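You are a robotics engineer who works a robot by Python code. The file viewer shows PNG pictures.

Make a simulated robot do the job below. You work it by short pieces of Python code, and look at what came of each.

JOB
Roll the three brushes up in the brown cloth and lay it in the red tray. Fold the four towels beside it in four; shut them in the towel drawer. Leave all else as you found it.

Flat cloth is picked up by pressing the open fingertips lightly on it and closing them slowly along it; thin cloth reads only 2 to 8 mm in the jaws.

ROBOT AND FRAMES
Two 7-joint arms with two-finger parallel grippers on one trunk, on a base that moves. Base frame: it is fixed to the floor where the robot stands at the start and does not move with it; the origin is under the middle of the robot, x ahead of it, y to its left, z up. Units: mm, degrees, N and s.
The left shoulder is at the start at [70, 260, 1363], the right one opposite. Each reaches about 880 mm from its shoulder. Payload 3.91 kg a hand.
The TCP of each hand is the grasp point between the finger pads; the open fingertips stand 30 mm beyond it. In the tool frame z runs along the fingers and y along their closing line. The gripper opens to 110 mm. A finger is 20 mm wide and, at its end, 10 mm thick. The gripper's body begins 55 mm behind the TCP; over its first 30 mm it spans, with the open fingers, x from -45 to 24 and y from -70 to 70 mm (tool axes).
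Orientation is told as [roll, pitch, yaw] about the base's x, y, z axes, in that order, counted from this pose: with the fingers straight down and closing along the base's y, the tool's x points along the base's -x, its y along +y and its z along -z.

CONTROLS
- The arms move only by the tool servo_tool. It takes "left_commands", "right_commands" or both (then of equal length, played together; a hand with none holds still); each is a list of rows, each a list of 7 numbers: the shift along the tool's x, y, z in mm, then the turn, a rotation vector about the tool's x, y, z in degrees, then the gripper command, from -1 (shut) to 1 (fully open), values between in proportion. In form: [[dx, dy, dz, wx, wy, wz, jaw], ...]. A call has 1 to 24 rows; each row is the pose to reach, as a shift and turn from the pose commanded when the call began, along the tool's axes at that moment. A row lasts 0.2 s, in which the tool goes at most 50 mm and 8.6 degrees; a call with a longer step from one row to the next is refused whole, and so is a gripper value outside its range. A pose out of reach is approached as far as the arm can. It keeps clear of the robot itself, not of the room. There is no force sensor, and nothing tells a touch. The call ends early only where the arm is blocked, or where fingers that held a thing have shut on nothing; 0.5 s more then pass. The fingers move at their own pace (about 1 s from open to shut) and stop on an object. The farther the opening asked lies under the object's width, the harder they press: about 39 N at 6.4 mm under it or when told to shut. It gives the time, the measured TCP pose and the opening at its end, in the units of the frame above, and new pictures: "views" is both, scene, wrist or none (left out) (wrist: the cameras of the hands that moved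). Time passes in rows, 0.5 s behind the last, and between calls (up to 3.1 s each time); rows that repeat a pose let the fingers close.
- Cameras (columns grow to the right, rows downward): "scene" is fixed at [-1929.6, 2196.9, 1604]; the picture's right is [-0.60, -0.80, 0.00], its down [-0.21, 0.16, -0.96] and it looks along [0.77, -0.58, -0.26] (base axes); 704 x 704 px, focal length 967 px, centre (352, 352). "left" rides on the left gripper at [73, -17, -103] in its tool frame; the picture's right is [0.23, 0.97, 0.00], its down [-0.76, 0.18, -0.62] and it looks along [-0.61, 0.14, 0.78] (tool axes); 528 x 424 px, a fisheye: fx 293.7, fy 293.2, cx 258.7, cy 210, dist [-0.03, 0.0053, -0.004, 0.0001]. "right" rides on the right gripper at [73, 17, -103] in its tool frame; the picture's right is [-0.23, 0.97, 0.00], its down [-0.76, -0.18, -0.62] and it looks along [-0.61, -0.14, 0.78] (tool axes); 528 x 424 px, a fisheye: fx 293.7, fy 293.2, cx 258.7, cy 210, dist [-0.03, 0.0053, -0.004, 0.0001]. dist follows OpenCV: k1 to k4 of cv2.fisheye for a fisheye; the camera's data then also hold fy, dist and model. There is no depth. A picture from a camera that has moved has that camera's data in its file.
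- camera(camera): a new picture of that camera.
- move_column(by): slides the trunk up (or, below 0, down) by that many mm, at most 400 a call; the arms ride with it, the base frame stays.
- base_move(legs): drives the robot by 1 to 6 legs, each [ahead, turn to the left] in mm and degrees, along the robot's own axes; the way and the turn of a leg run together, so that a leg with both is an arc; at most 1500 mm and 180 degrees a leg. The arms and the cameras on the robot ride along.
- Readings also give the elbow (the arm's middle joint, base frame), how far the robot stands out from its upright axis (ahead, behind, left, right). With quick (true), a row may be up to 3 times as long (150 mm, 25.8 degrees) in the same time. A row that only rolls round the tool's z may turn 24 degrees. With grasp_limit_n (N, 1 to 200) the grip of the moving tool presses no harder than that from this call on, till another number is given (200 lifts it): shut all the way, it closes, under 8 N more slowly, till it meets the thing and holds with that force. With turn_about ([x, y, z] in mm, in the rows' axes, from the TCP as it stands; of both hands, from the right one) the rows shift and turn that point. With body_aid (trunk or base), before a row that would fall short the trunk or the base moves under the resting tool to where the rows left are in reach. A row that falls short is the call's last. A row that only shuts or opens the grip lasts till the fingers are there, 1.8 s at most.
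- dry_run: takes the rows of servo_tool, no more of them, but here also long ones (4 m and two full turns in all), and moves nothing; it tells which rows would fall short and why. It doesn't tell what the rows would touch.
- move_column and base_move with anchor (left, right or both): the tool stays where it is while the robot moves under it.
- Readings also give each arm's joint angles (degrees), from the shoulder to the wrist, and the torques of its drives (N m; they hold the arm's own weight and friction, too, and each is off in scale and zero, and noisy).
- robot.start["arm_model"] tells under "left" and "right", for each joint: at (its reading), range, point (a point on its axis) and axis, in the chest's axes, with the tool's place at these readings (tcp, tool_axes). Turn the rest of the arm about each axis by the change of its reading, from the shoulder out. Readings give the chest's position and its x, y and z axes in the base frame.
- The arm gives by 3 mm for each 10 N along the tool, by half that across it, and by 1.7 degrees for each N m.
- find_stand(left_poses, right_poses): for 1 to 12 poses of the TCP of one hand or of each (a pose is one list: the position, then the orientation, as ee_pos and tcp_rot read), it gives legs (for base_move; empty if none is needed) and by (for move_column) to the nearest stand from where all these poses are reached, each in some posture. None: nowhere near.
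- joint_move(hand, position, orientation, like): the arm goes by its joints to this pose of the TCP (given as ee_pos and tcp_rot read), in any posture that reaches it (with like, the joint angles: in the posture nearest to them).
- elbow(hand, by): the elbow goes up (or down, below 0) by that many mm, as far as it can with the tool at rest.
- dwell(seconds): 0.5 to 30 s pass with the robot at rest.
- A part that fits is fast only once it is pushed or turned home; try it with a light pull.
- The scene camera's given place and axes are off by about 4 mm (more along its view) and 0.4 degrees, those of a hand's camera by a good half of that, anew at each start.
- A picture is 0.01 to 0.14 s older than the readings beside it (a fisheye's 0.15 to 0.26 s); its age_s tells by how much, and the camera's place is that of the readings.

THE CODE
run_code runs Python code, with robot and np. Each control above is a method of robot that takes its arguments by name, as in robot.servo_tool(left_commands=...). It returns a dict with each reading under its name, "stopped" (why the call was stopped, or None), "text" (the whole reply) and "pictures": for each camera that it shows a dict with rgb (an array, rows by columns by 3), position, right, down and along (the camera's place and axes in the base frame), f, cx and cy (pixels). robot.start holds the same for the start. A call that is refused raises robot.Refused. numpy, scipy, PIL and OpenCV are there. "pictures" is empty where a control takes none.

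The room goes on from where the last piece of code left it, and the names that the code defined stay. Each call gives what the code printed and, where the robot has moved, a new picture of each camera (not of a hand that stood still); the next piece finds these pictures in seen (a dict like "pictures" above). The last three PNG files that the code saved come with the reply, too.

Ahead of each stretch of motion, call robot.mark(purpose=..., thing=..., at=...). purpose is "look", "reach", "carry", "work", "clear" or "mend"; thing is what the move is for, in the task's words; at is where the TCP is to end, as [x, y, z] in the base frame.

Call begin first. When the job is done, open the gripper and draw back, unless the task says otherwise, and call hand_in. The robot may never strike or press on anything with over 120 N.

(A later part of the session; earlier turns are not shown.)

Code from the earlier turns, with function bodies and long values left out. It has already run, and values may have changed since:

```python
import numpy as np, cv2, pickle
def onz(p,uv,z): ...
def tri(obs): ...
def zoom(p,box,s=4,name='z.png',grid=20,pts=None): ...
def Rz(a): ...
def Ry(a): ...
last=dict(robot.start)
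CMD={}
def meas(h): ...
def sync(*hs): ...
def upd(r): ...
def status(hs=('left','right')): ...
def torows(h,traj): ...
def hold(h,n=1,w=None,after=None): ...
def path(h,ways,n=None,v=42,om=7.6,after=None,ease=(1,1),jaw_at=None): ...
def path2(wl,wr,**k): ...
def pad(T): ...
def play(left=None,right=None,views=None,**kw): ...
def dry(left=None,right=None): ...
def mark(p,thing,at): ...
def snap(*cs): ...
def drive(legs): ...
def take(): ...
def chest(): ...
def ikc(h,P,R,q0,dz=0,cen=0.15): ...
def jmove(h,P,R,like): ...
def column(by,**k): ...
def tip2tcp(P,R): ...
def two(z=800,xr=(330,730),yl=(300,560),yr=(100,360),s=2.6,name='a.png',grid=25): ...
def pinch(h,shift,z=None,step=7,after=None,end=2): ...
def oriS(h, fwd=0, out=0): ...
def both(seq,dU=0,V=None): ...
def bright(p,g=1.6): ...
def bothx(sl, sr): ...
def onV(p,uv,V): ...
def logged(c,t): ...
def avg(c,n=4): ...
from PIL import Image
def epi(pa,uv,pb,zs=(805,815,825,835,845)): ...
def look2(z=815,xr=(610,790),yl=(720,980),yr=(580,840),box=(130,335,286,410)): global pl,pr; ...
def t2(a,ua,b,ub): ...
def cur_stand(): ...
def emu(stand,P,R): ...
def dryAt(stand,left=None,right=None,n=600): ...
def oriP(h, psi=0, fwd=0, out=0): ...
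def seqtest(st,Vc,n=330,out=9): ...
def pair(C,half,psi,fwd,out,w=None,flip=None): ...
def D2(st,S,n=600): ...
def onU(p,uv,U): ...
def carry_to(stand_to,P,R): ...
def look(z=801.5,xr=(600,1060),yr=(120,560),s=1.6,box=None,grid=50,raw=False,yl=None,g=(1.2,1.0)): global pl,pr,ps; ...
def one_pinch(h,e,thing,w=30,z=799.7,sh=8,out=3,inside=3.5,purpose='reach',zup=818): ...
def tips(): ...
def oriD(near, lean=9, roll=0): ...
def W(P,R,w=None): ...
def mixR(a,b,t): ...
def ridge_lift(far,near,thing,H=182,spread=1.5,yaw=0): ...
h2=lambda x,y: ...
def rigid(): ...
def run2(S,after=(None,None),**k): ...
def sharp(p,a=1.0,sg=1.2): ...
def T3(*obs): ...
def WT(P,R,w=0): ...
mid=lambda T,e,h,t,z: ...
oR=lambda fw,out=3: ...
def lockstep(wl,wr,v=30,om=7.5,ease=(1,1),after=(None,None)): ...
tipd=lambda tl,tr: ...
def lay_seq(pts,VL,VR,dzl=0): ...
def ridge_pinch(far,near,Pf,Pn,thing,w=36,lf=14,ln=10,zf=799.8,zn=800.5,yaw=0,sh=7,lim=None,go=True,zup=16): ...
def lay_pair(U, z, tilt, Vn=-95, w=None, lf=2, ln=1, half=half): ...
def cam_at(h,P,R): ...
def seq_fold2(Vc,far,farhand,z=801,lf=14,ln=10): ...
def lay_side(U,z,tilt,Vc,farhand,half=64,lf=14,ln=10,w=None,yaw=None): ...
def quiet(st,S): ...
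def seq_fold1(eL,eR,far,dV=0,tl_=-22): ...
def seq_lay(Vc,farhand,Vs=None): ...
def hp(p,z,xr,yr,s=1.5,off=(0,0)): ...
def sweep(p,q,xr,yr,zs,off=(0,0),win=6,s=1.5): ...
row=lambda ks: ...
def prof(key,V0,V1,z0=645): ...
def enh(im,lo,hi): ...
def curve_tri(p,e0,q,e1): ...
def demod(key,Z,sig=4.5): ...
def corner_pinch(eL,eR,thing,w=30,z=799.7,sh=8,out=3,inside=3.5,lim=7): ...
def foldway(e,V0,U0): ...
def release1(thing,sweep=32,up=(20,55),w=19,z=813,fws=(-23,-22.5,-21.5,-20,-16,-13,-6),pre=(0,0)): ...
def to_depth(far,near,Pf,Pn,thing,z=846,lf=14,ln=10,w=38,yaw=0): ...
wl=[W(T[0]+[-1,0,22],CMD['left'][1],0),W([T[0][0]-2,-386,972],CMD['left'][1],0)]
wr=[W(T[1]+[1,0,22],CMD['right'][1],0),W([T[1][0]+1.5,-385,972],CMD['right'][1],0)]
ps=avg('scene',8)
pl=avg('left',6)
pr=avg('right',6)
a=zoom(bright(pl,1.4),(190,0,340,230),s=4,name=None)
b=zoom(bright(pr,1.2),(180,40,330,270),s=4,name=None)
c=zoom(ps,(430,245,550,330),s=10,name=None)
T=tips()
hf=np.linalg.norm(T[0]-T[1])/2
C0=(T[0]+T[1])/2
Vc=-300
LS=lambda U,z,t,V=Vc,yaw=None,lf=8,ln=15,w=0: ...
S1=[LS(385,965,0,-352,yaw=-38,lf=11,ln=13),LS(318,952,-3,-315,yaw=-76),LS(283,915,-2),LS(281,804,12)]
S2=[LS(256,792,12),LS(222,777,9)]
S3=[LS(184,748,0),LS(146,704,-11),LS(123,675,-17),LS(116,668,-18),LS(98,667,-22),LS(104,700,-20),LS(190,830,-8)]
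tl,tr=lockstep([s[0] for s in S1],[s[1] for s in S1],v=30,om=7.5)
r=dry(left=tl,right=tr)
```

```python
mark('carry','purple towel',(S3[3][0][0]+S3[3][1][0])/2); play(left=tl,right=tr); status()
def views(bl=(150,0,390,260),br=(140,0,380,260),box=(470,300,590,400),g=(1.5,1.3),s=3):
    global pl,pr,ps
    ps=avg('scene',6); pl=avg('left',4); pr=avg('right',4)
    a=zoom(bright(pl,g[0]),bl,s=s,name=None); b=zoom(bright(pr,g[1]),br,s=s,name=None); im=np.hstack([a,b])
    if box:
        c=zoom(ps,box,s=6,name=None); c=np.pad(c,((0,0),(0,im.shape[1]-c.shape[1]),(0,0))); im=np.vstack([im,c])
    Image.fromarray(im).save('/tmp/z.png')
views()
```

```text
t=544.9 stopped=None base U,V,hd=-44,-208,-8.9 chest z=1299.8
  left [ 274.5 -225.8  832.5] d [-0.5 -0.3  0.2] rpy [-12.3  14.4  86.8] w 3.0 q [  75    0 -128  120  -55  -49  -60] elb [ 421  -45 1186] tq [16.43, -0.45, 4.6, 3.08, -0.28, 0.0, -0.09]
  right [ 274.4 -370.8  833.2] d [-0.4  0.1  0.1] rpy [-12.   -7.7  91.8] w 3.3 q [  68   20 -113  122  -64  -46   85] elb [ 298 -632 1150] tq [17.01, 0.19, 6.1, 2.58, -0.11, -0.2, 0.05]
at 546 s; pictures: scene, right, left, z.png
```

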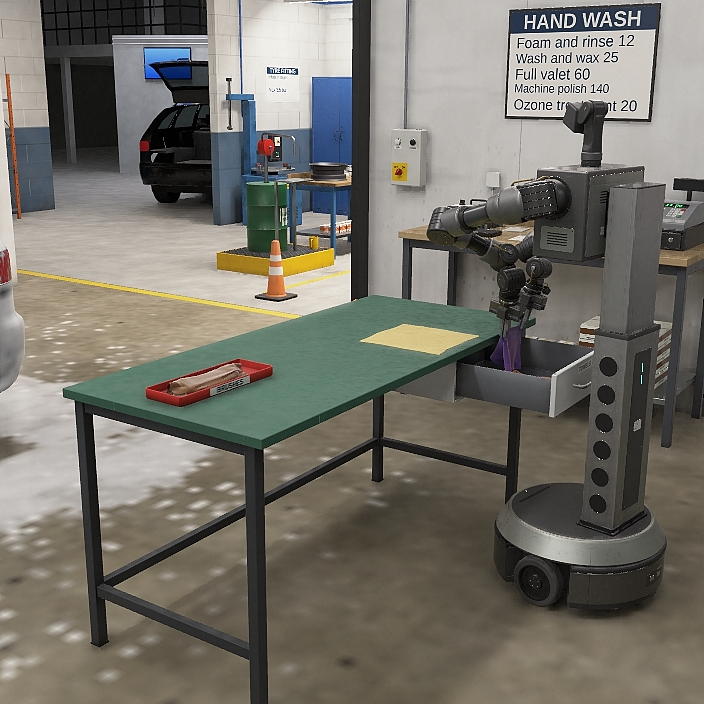

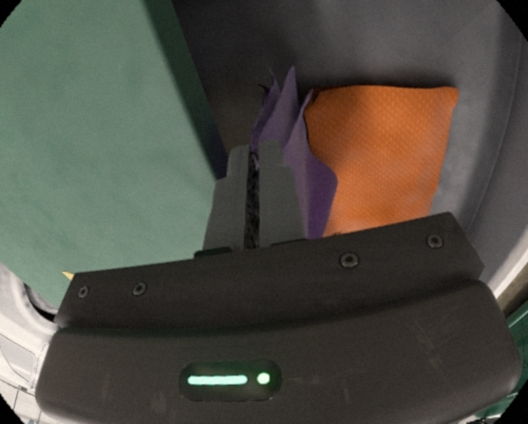

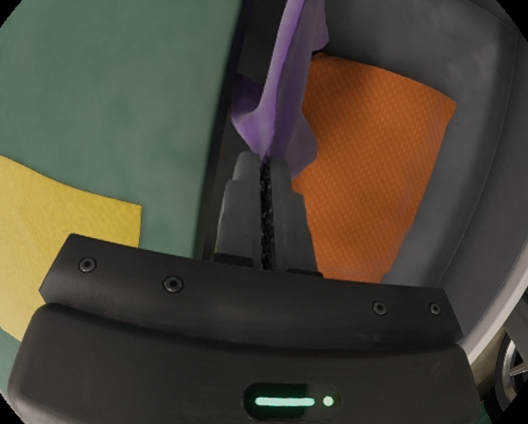

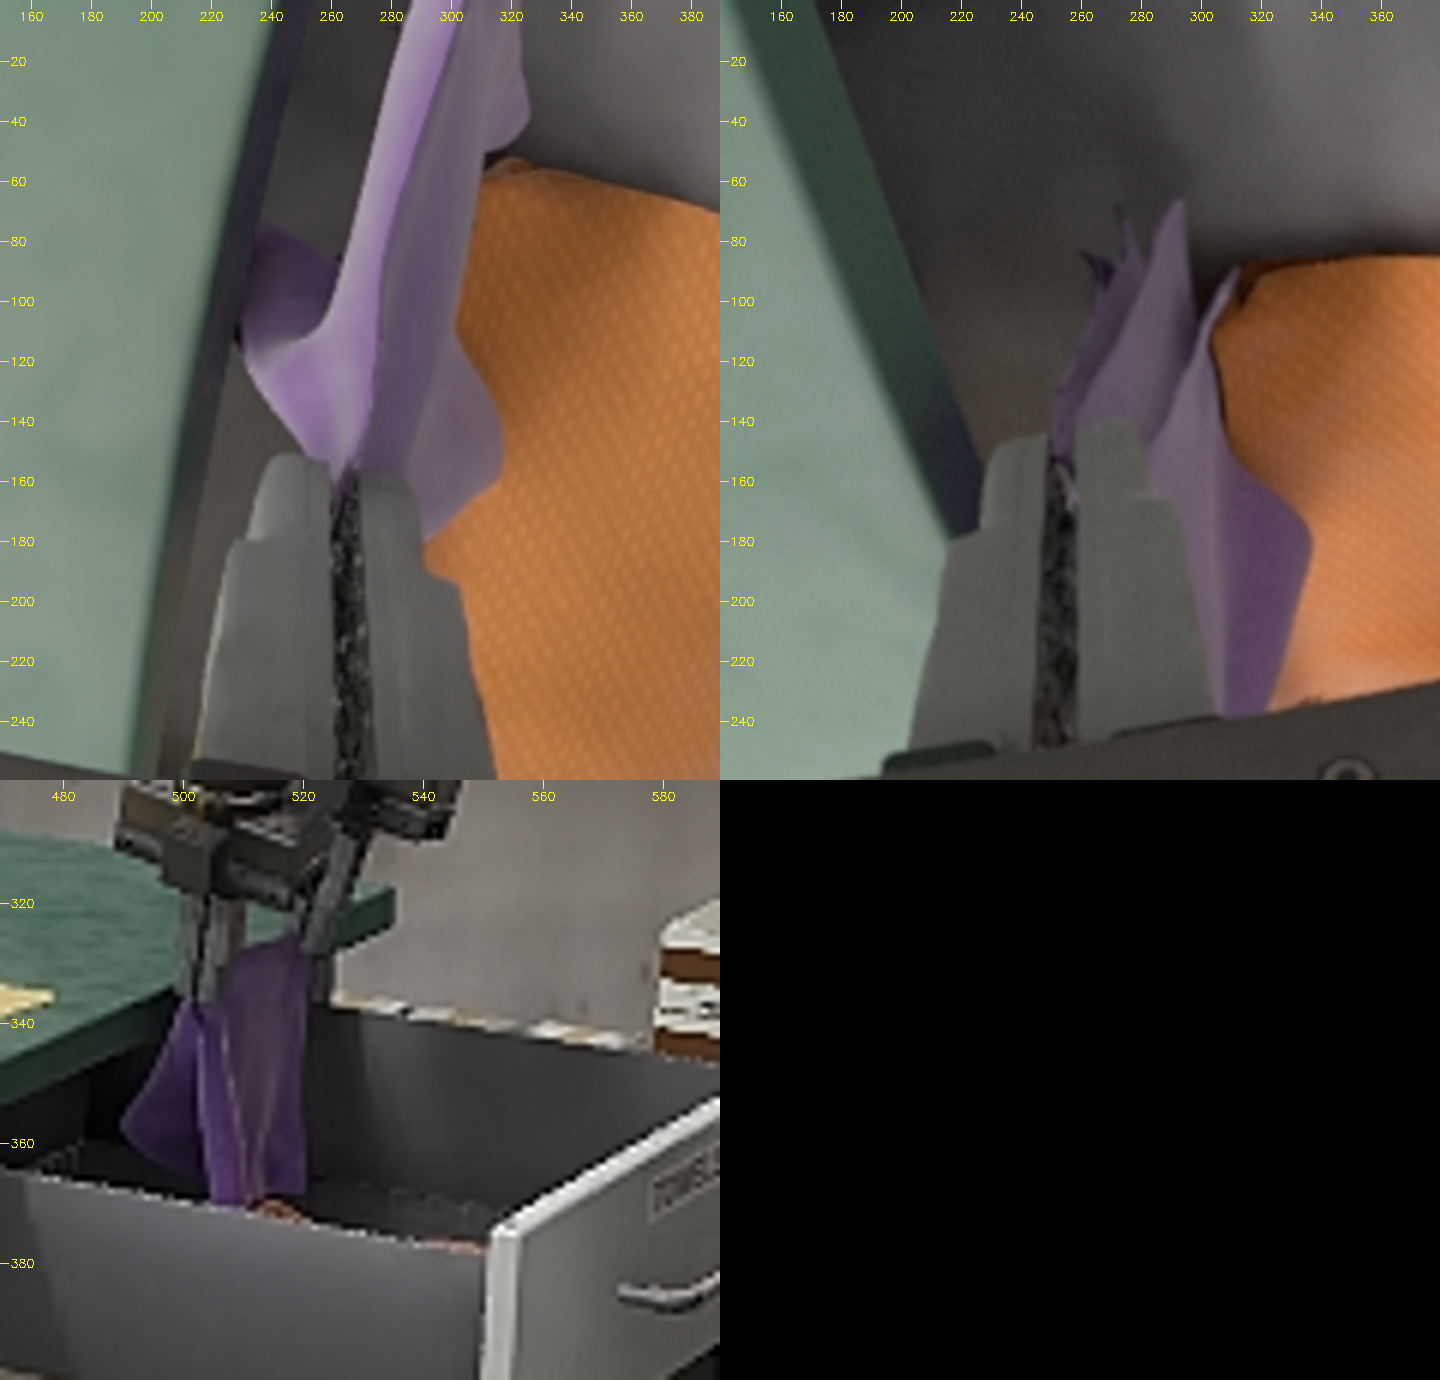

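```python
print(tri([(pl,(317,155)),(pr,(337,180))]))
print(tri([(pl,(326,40)),(pr,(312,88))]))
for uv in[(293,66),(312,88),(273,68),(259,84)]: print(uv,onz(pr,uv,672))
print(tri([(ps,(490,357)),(pl,(236,74))]))
```

```text
(array([ 243.5, -223.1,  665.6]), [array([-0.9, -0.4]), array([0.8, 0.1])])
(array([ 261. , -337.6,  658.5]), [array([0.2, 0.1]), array([-0.2, -0. ])])
(293, 66) [ 273.1 -367.2  672. ]
(312, 88) [ 259.7 -343.6  672. ]
(273, 68) [ 290.9 -367.6  672. ]
(259, 84) [ 307.  -353.6  672. ]
(array([ 338.4, -277. ,  703.1]), [array([2.9, 0.7]), array([-12.2,   2.3])])
at 546 s; pictures: none, as the robot has not moved
```

```python
S2=[LS(285,793,14),LS(272,790,14),LS(246,788,12),LS(218,780,9),LS(196,766,4)]
tl=[s[0] for s in S2]; tr=[s[1] for s in S2]
r=dry(left=tl,right=tr); assert 'every row' in r['text']
play(left=tl,right=tr); status(); views(bl=(130,0,370,260),br=(120,0,360,260))
```

```text
every row is in reach
t=548.1 stopped=None base U,V,hd=-44,-208,-8.9 chest z=1299.8
  left [ 193.9 -225.4  795.3] d [-0.1  0.1  0.4] rpy [-4.2 15.  89.1] w 3.0 q [  64    0 -127  119  -56  -52  -62] elb [ 391  -40 1115] tq [12.86, -0.51, 4.28, 4.12, -0.03, 0.18, -0.09]
  right [ 193.7 -370.8  796.2] d [-0.2  0.1  0.6] rpy [-3.8 -8.2 90.7] w 3.3 q [  60   21 -116  123  -63  -48   86] elb [ 272 -632 1105] tq [14.77, 0.44, 5.37, 3.18, 0.06, -0.04, 0.06]
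at 549 s; pictures: scene, right, left, z.png
```

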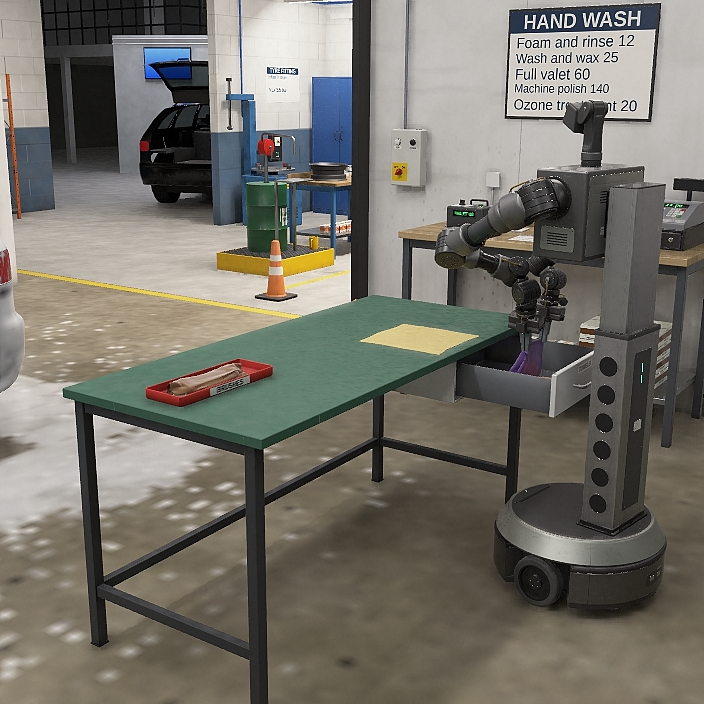

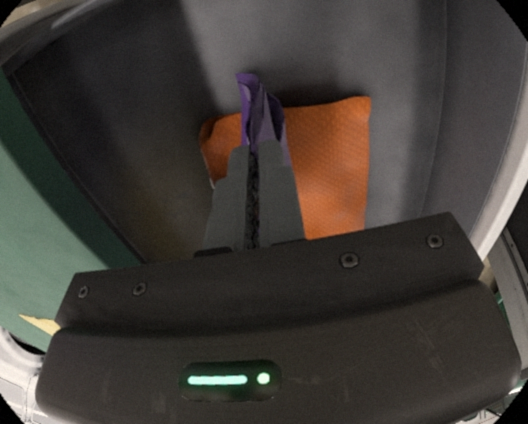

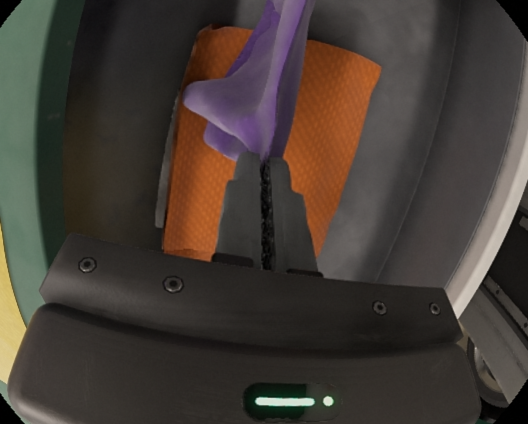

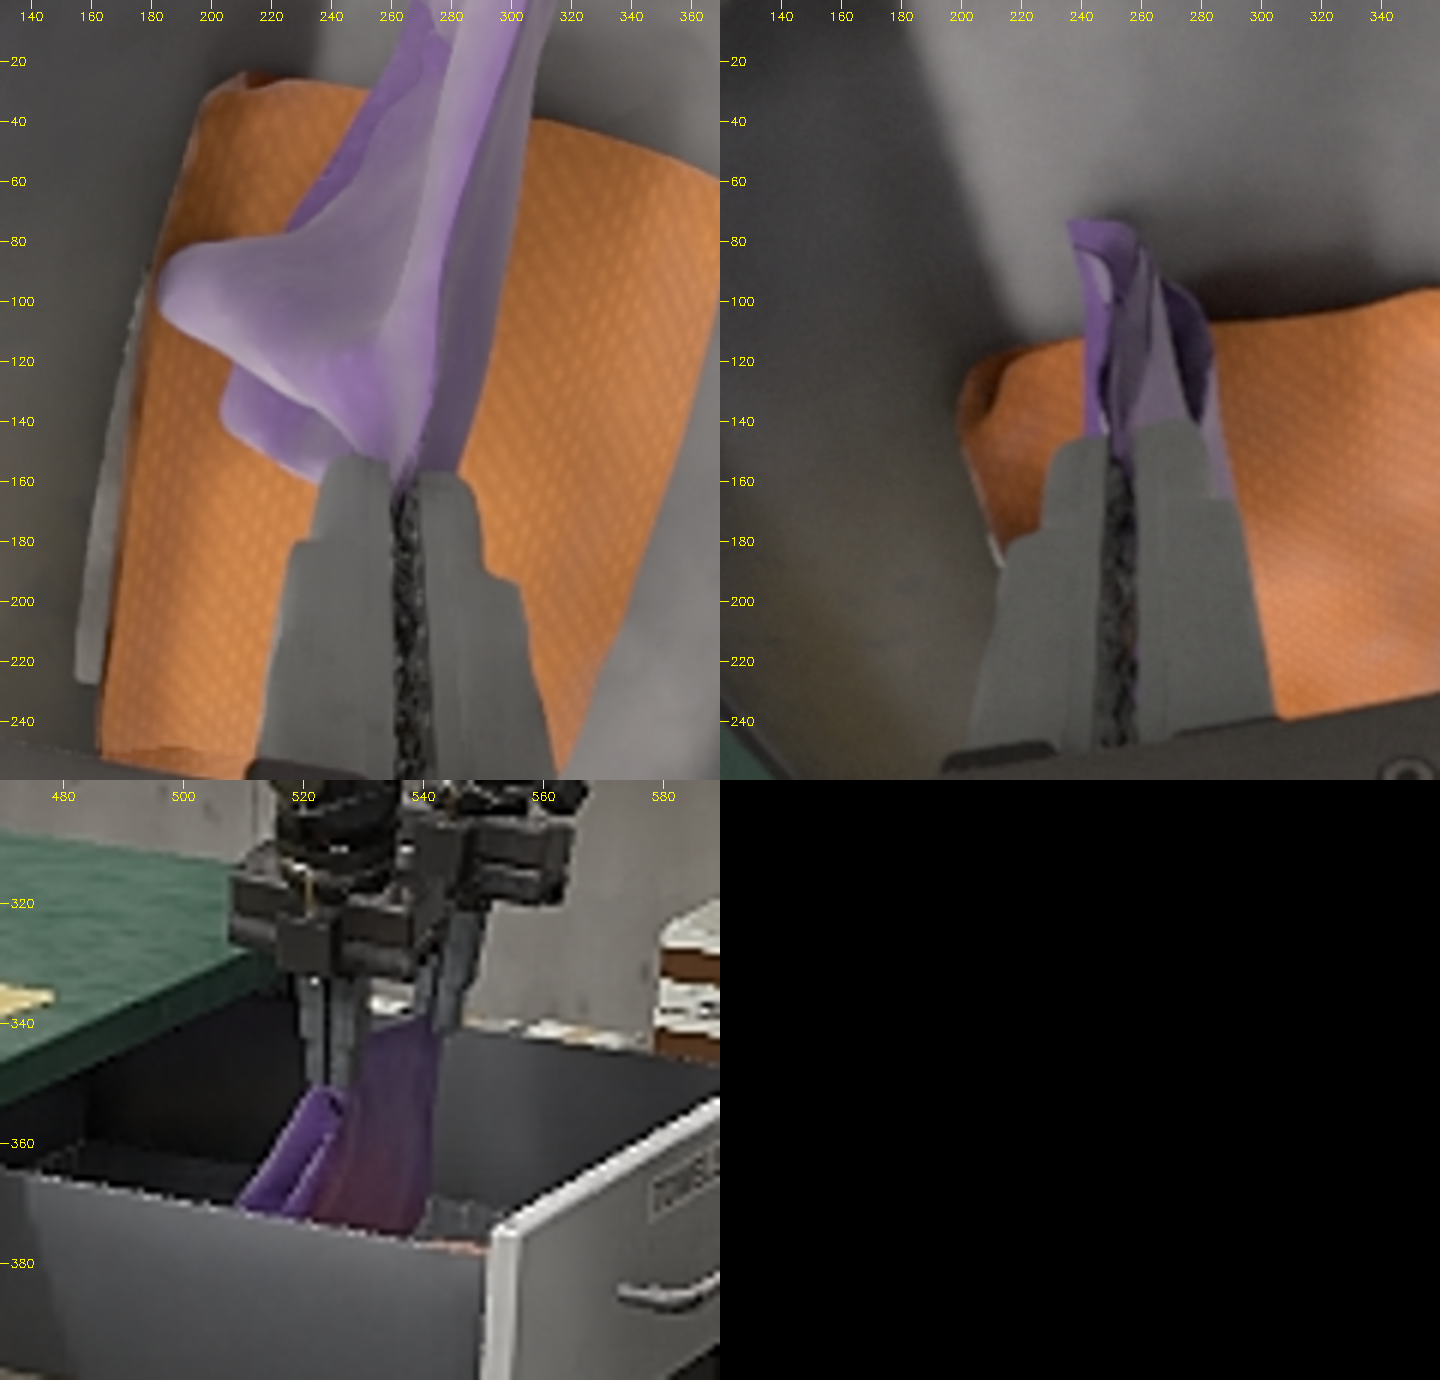

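```python
for uv in[(236,73),(256,75),(266,92),(283,115)]: print(uv,onz(pr,uv,637))
print(onz(pl,(203,138),655),onz(pl,(225,76),652),onz(pl,(255,25),645),onz(pl,(183,98),690))
pr=avg('right',10); zoom(bright(pr,1.6),(215,55,305,175),s=9,name='/tmp/z.png');
```

```text
(236, 73) [ 220.1 -369.4  637. ]
(256, 75) [ 203.4 -363.4  637. ]
(266, 92) [ 198.4 -344.7  637. ]
(283, 115) [ 187.7 -317.4  637. ]
[ 247.2 -219.5  655. ] [ 239.5 -277.8  652. ] [ 225.1 -330.9  645. ] [ 262.9 -254.4  690. ]
at 549 s; pictures: z.png
```

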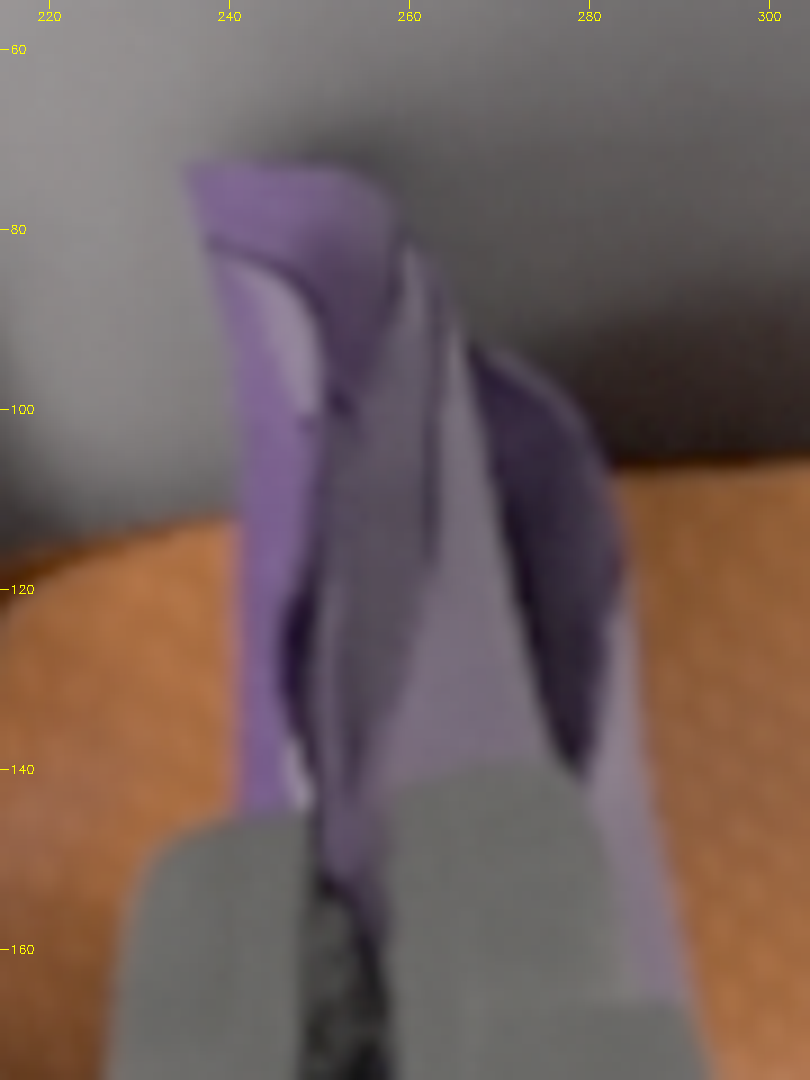

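```python
S3=[LS(160,738,-5),LS(126,702,-13),LS(103,672,-18),LS(94,665,-19)]
print(quiet(cur_stand(),S3+[LS(76,663,-23),LS(80,700,-22),LS(180,830,-10)]))
tl,tr=lockstep([s[0] for s in S3],[s[1] for s in S3],v=26); print(len(tl))
r=dry(left=tl,right=tr); assert 'every row' in r['text']
mark('carry','purple towel',(S3[-1][0][0]+S3[-1][1][0])/2); play(left=tl,right=tr); status(); views(bl=(20,0,320,260),br=(10,0,310,260),box=None)
```

```text
OK
8
every row is in reach
t=550.5 stopped=None base U,V,hd=-44,-208,-8.9 chest z=1299.8
  left [ 103.1 -225.9  692.6] d [-0.4 -0.3  0.2] rpy [19.6 14.1 94.9] w 3.0 q [  46    7 -125   99  -34  -30  -92] elb [ 329   17 1025] tq [11.31, -1.13, 3.18, 5.44, -0.2, 0.37, 0.01]
  right [ 103.5 -370.6  693.3] d [-0.2  0.3  0.2] rpy [18.9 -7.6 87.5] w 3.3 q [  47   20 -118  102  -52  -28   68] elb [ 222 -622 1041] tq [12.15, 0.06, 3.69, 3.83, -0.44, 0.2, 0.09]
at 551 s; pictures: scene, right, left, z.png
```

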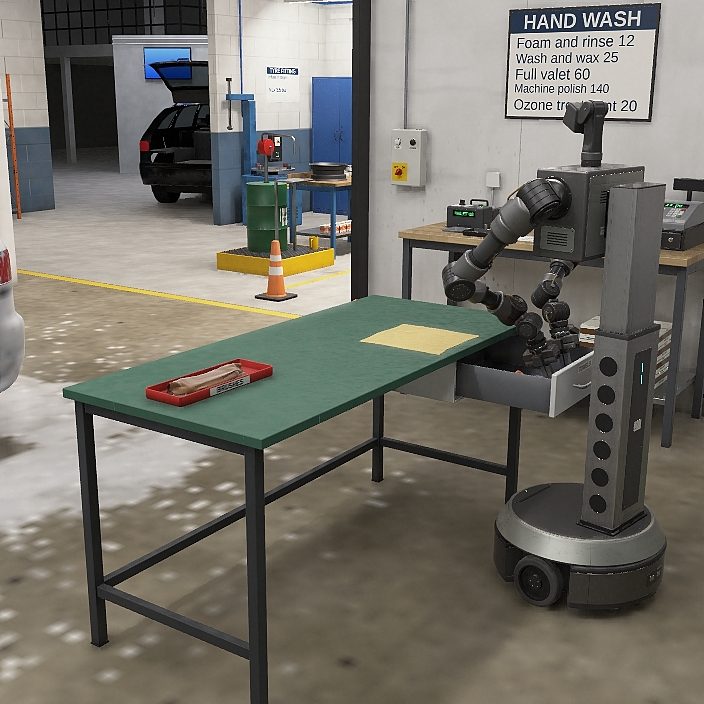

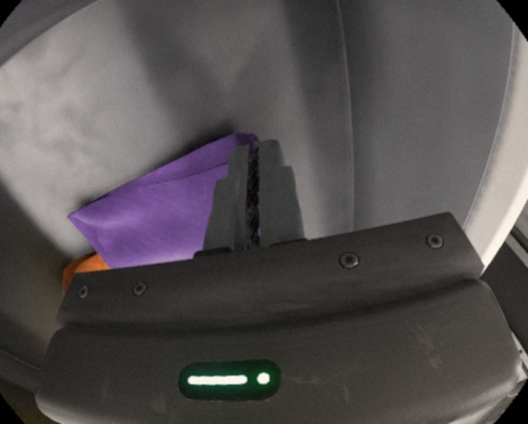

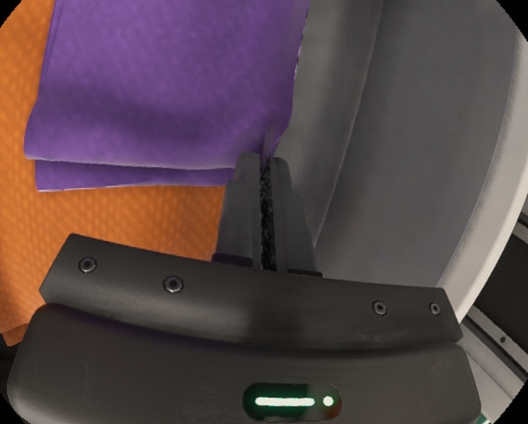

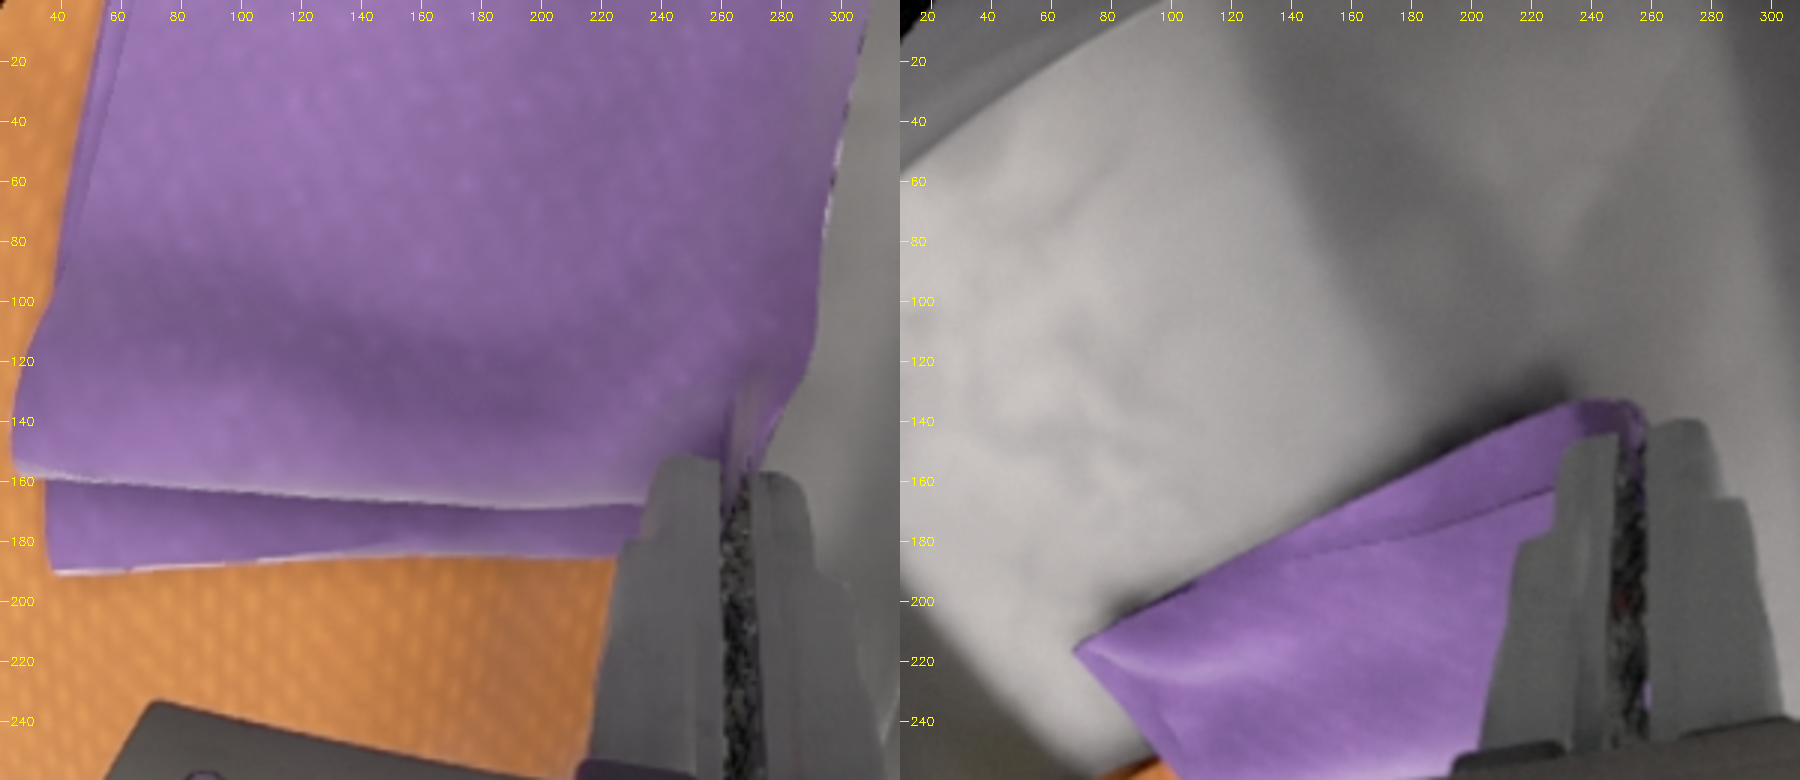

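```python
tl=[];tr=[]
for U,z,t in [(92.5,664,-19),(90,663,-20),(86,662,-21)]:
    a,b=LS(U,z,t,w=20); tl.append(a); tr.append(b)
S=[LS(75,661,-23,w=20),LS(73,676,-23,w=23),LS(84,708,-21,w=26),LS(170,820,-10,w=30)]
S[-1][0]=W((185,-190,825),Ry(8)@Rz(-75)@oriD(True,8),30)
a,b=run2(S,after=(tl,tr),v=22,ease=(0,1)); tl+=a; tr+=b
print(len(tl)); r=dry(left=tl,right=tr); assert 'every row' in r['text']
mark('clear','purple towel',(S[-1][0][0]+S[-1][1][0])/2); play(left=tl,right=tr); status()
look(z=650,xr=(20,320),yr=(-450,-30),s=1.6,raw=True,g=(1.5,1.3))
```

```text
14
every row is in reach
t=553.7 stopped=None base U,V,hd=-44,-208,-8.9 chest z=1298.8
  left [ 188.1 -185.9  854.9] d [0.1 0.1 0.3] rpy [  7.8   6.1 105.9] w 29.2 q [  71    3 -120  130  -67  -36  -34] elb [ 416  -26 1160] tq [15.14, -0.55, 5.24, 2.95, 0.06, 0.21, -0.02]
  right [ 175.1 -370.6  849.7] d [-0.1  0.3  0.4] rpy [10.1 -8.  88.5] w 29.2 q [  67   20 -112  129  -70  -27   97] elb [ 298 -628 1145] tq [15.25, -1.83, 5.89, 2.79, 0.35, 0.24, 0.0]
at 554 s; pictures: scene, right, left, o.png, left_now.png, right_now.png
```

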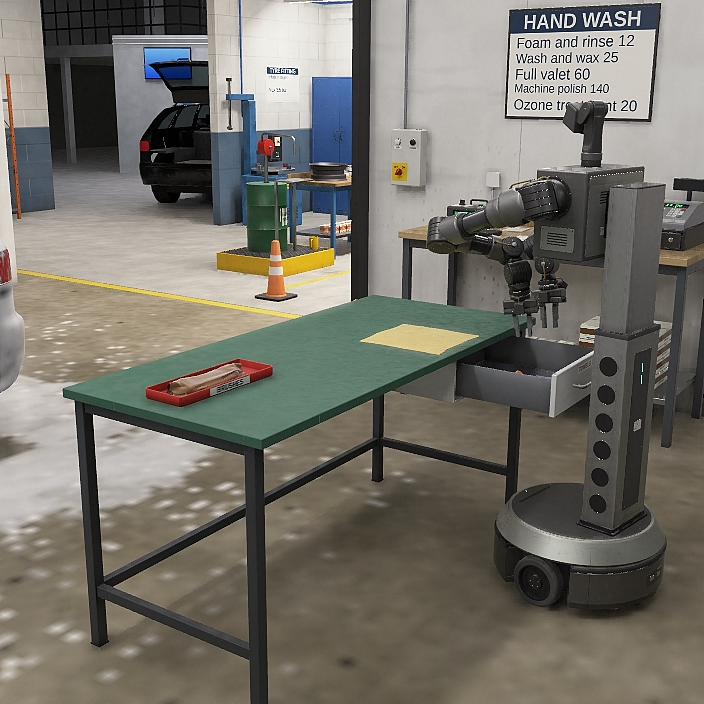

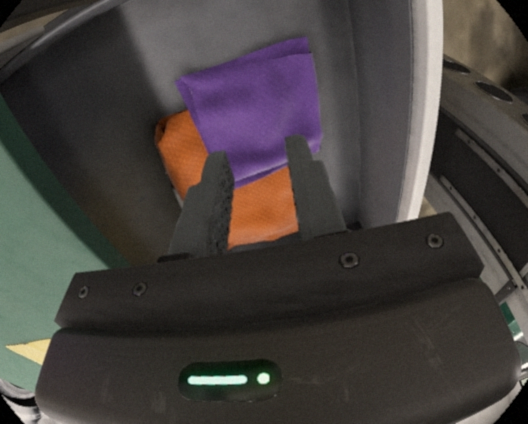

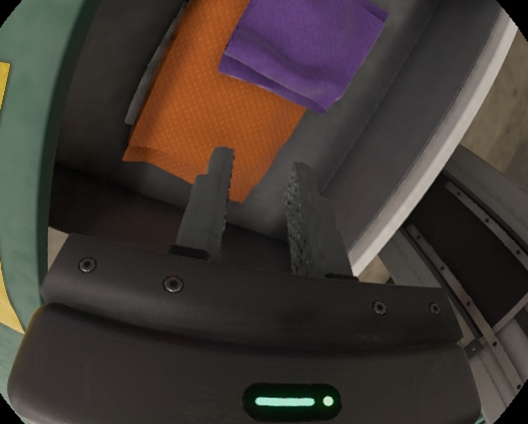

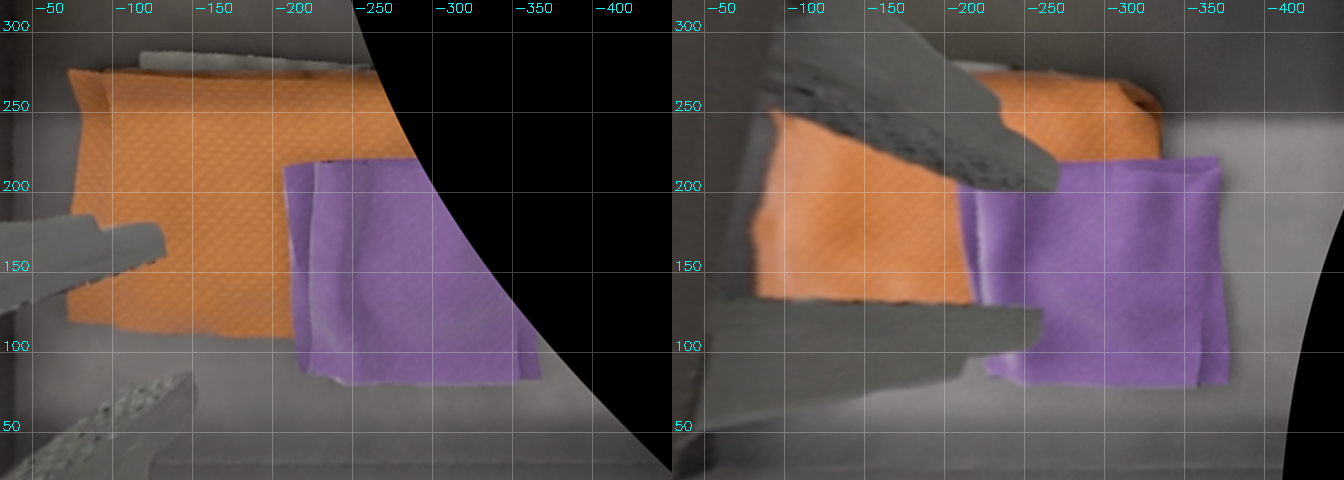

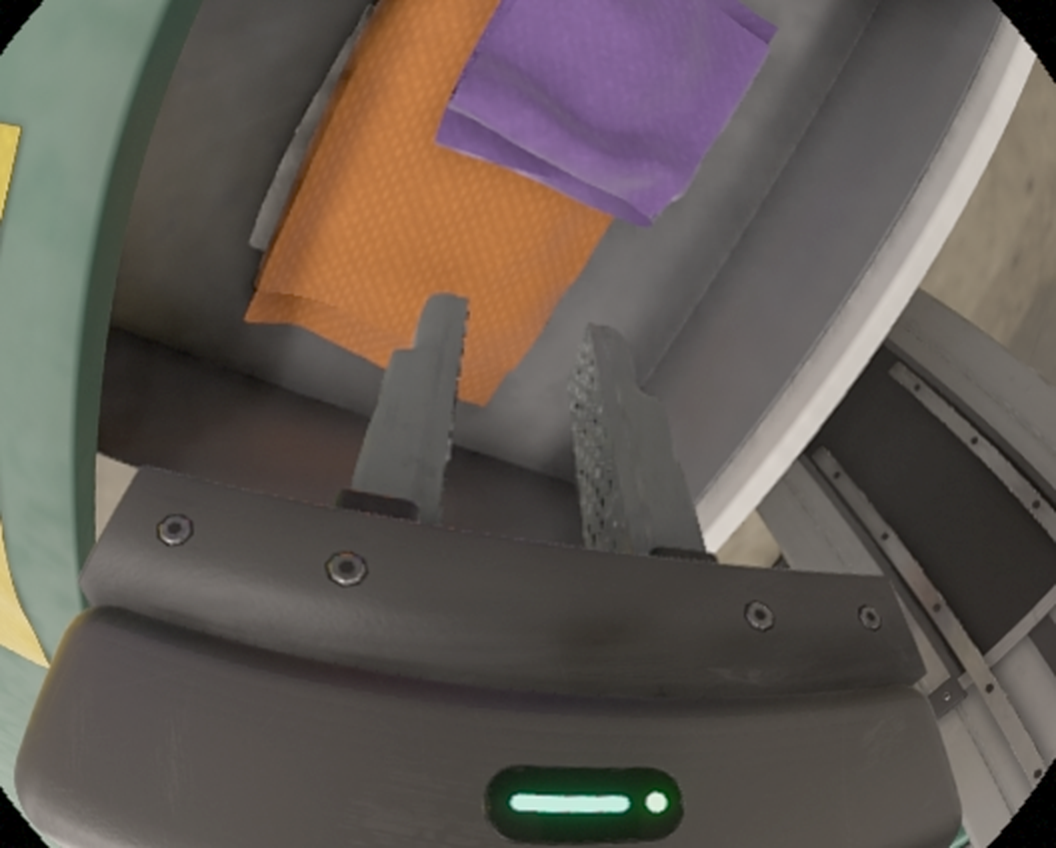

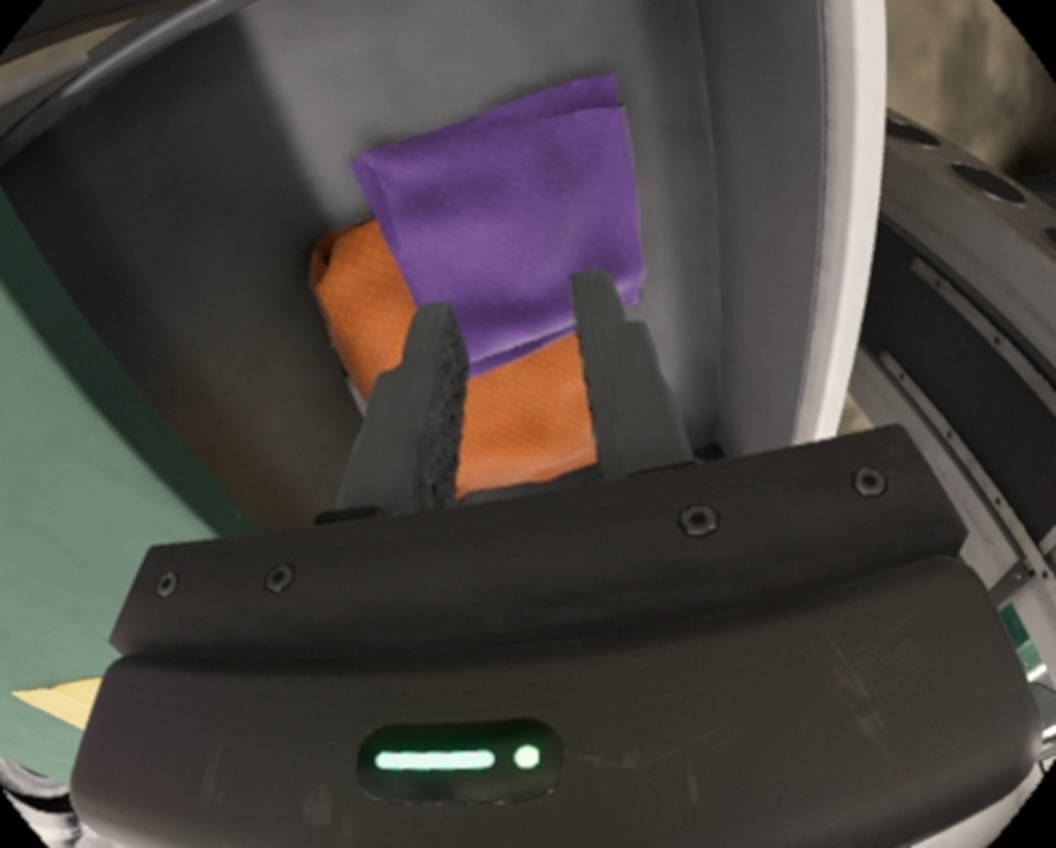

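```python
mark('reach','yellow towel',(366,-40,880))
drive([[0,18.4]]); status(); T=tips(); print(T)
wl,wr=bothx([(366,91,850,0,3,30)],[(368,-172,850,0,3,30)])
Rl=CMD['left'][1]
wl=[W((262,-35,868),oriD(True,2),30)]+wl
wr=[W((285,-245,866),mixR(CMD['right'][1],wr[0][1],.5),30)]+wr
tl,tr=path2(wl,wr,v=36,om=8.2); print(len(tl))
r=dry(left=tl,right=tr); assert 'every row' in r['text']
play(left=tl,right=tr); status()
look(z=801.5,xr=(290,690),yr=(-260,0),yl=(-80,180),s=2.2,raw=False)
```

```text
t=555.3 stopped=None base U,V,hd=-44,-208,9.3 chest z=1298.9
  left [ 168.7 -115.3  854.6] d [0. 0. 0.] rpy [  7.8   6.1 124.3] w 29.2 q [  71    3 -120  130  -67  -36  -34] elb [ 334  108 1160] tq [14.47, -0.73, 4.98, 3.23, 0.08, 0.19, -0.1]
  right [ 215.2 -293.9  849.3] d [0. 0. 0.] rpy [ 10.2  -8.  107.1] w 29.2 q [  67   20 -112  129  -70  -27   97] elb [ 413 -499 1145] tq [15.04, -1.29, 5.75, 2.79, 0.5, 0.09, -0.04]
[array([ 167.1, -120.2,  825. ]), array([ 208.9, -291.6,  820.1])]
20
every row is in reach
t=560.0 stopped=None base U,V,hd=-44,-208,9.3 chest z=1298.9
  left [365.7  93.2 879.9] d [-0.3  0.6 -0.1] rpy [  0.   -2.8 -90.1] w 29.2 q [  82   34 -111  107  -64  -13   61] elb [ 272  299 1240] tq [18.53, 1.05, 7.03, 1.28, -0.12, 0.14, -0.07]
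  right [ 367.6 -172.6  879.9] d [-0.4  1.  -0.1] rpy [ 0.1 -2.8 90.1] w 29.2 q [  80    5 -109  102  -69  -15  105] elb [ 436 -396 1221] tq [20.03, -2.49, 7.77, 0.04, 0.06, 0.03, 0.06]
at 560 s; pictures: scene, right, left, o.png
```

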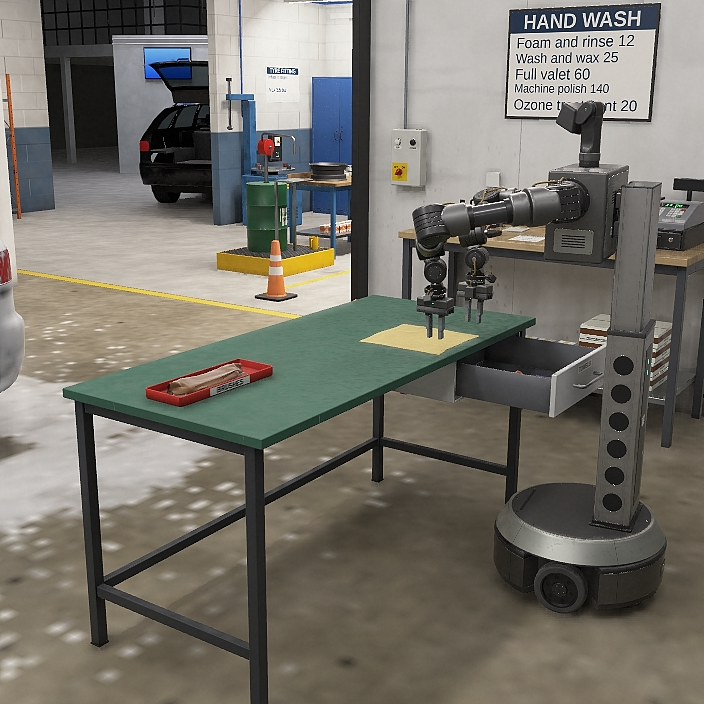

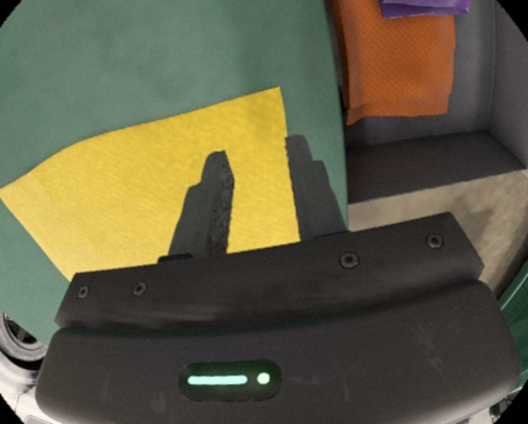

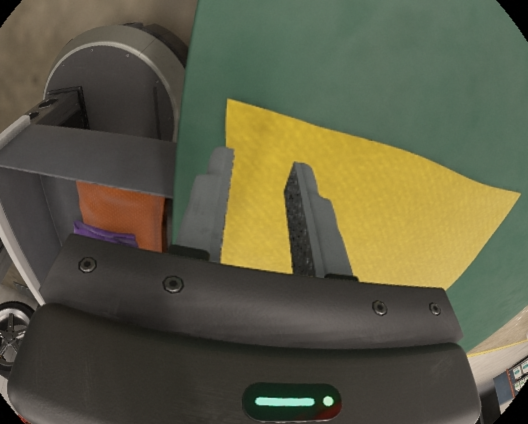

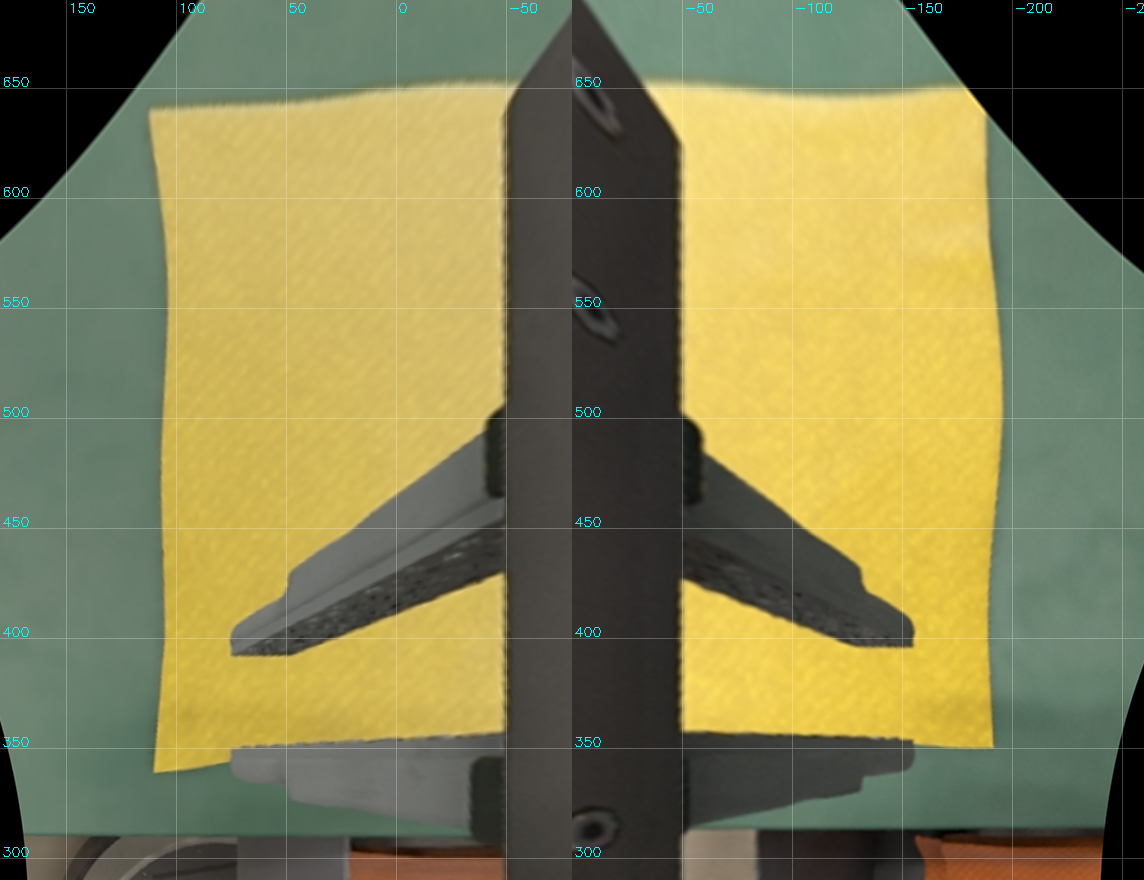

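```python
PP=corner_pinch((341,93.5),(350.5,-176),'yellow towel',lim=8)
print(PP)
look(z=801.5,xr=(300,480),yr=(-240,-90),yl=(0,150),s=4,raw=False)
```

```text
every row is in reach
t=562.6 stopped=None base U,V,hd=-44,-208,9.3 chest z=1298.9
  left [367.3  95.  832.3] d [-0.2 -0.1  2.6] rpy [  0.1  -3.  -90.3] w 7.0 q [  76   33 -112  100  -60  -15   55] elb [ 271  291 1209] tq [17.22, 1.73, 4.97, 0.42, -0.3, -0.16, -0.02]
  right [ 376.2 -175.9  832. ] d [-0.8  1.7  2.3] rpy [-0.1 -3.1 90.2] w 9.2 q [  75    5 -112   95  -65  -18   97] elb [ 428 -400 1188] tq [18.6, -1.08, 5.7, 0.27, -0.35, -0.28, -0.02]
[(367.5, 93.5), (377.0, -176)]
at 563 s; pictures: scene, right, left, o.png
```

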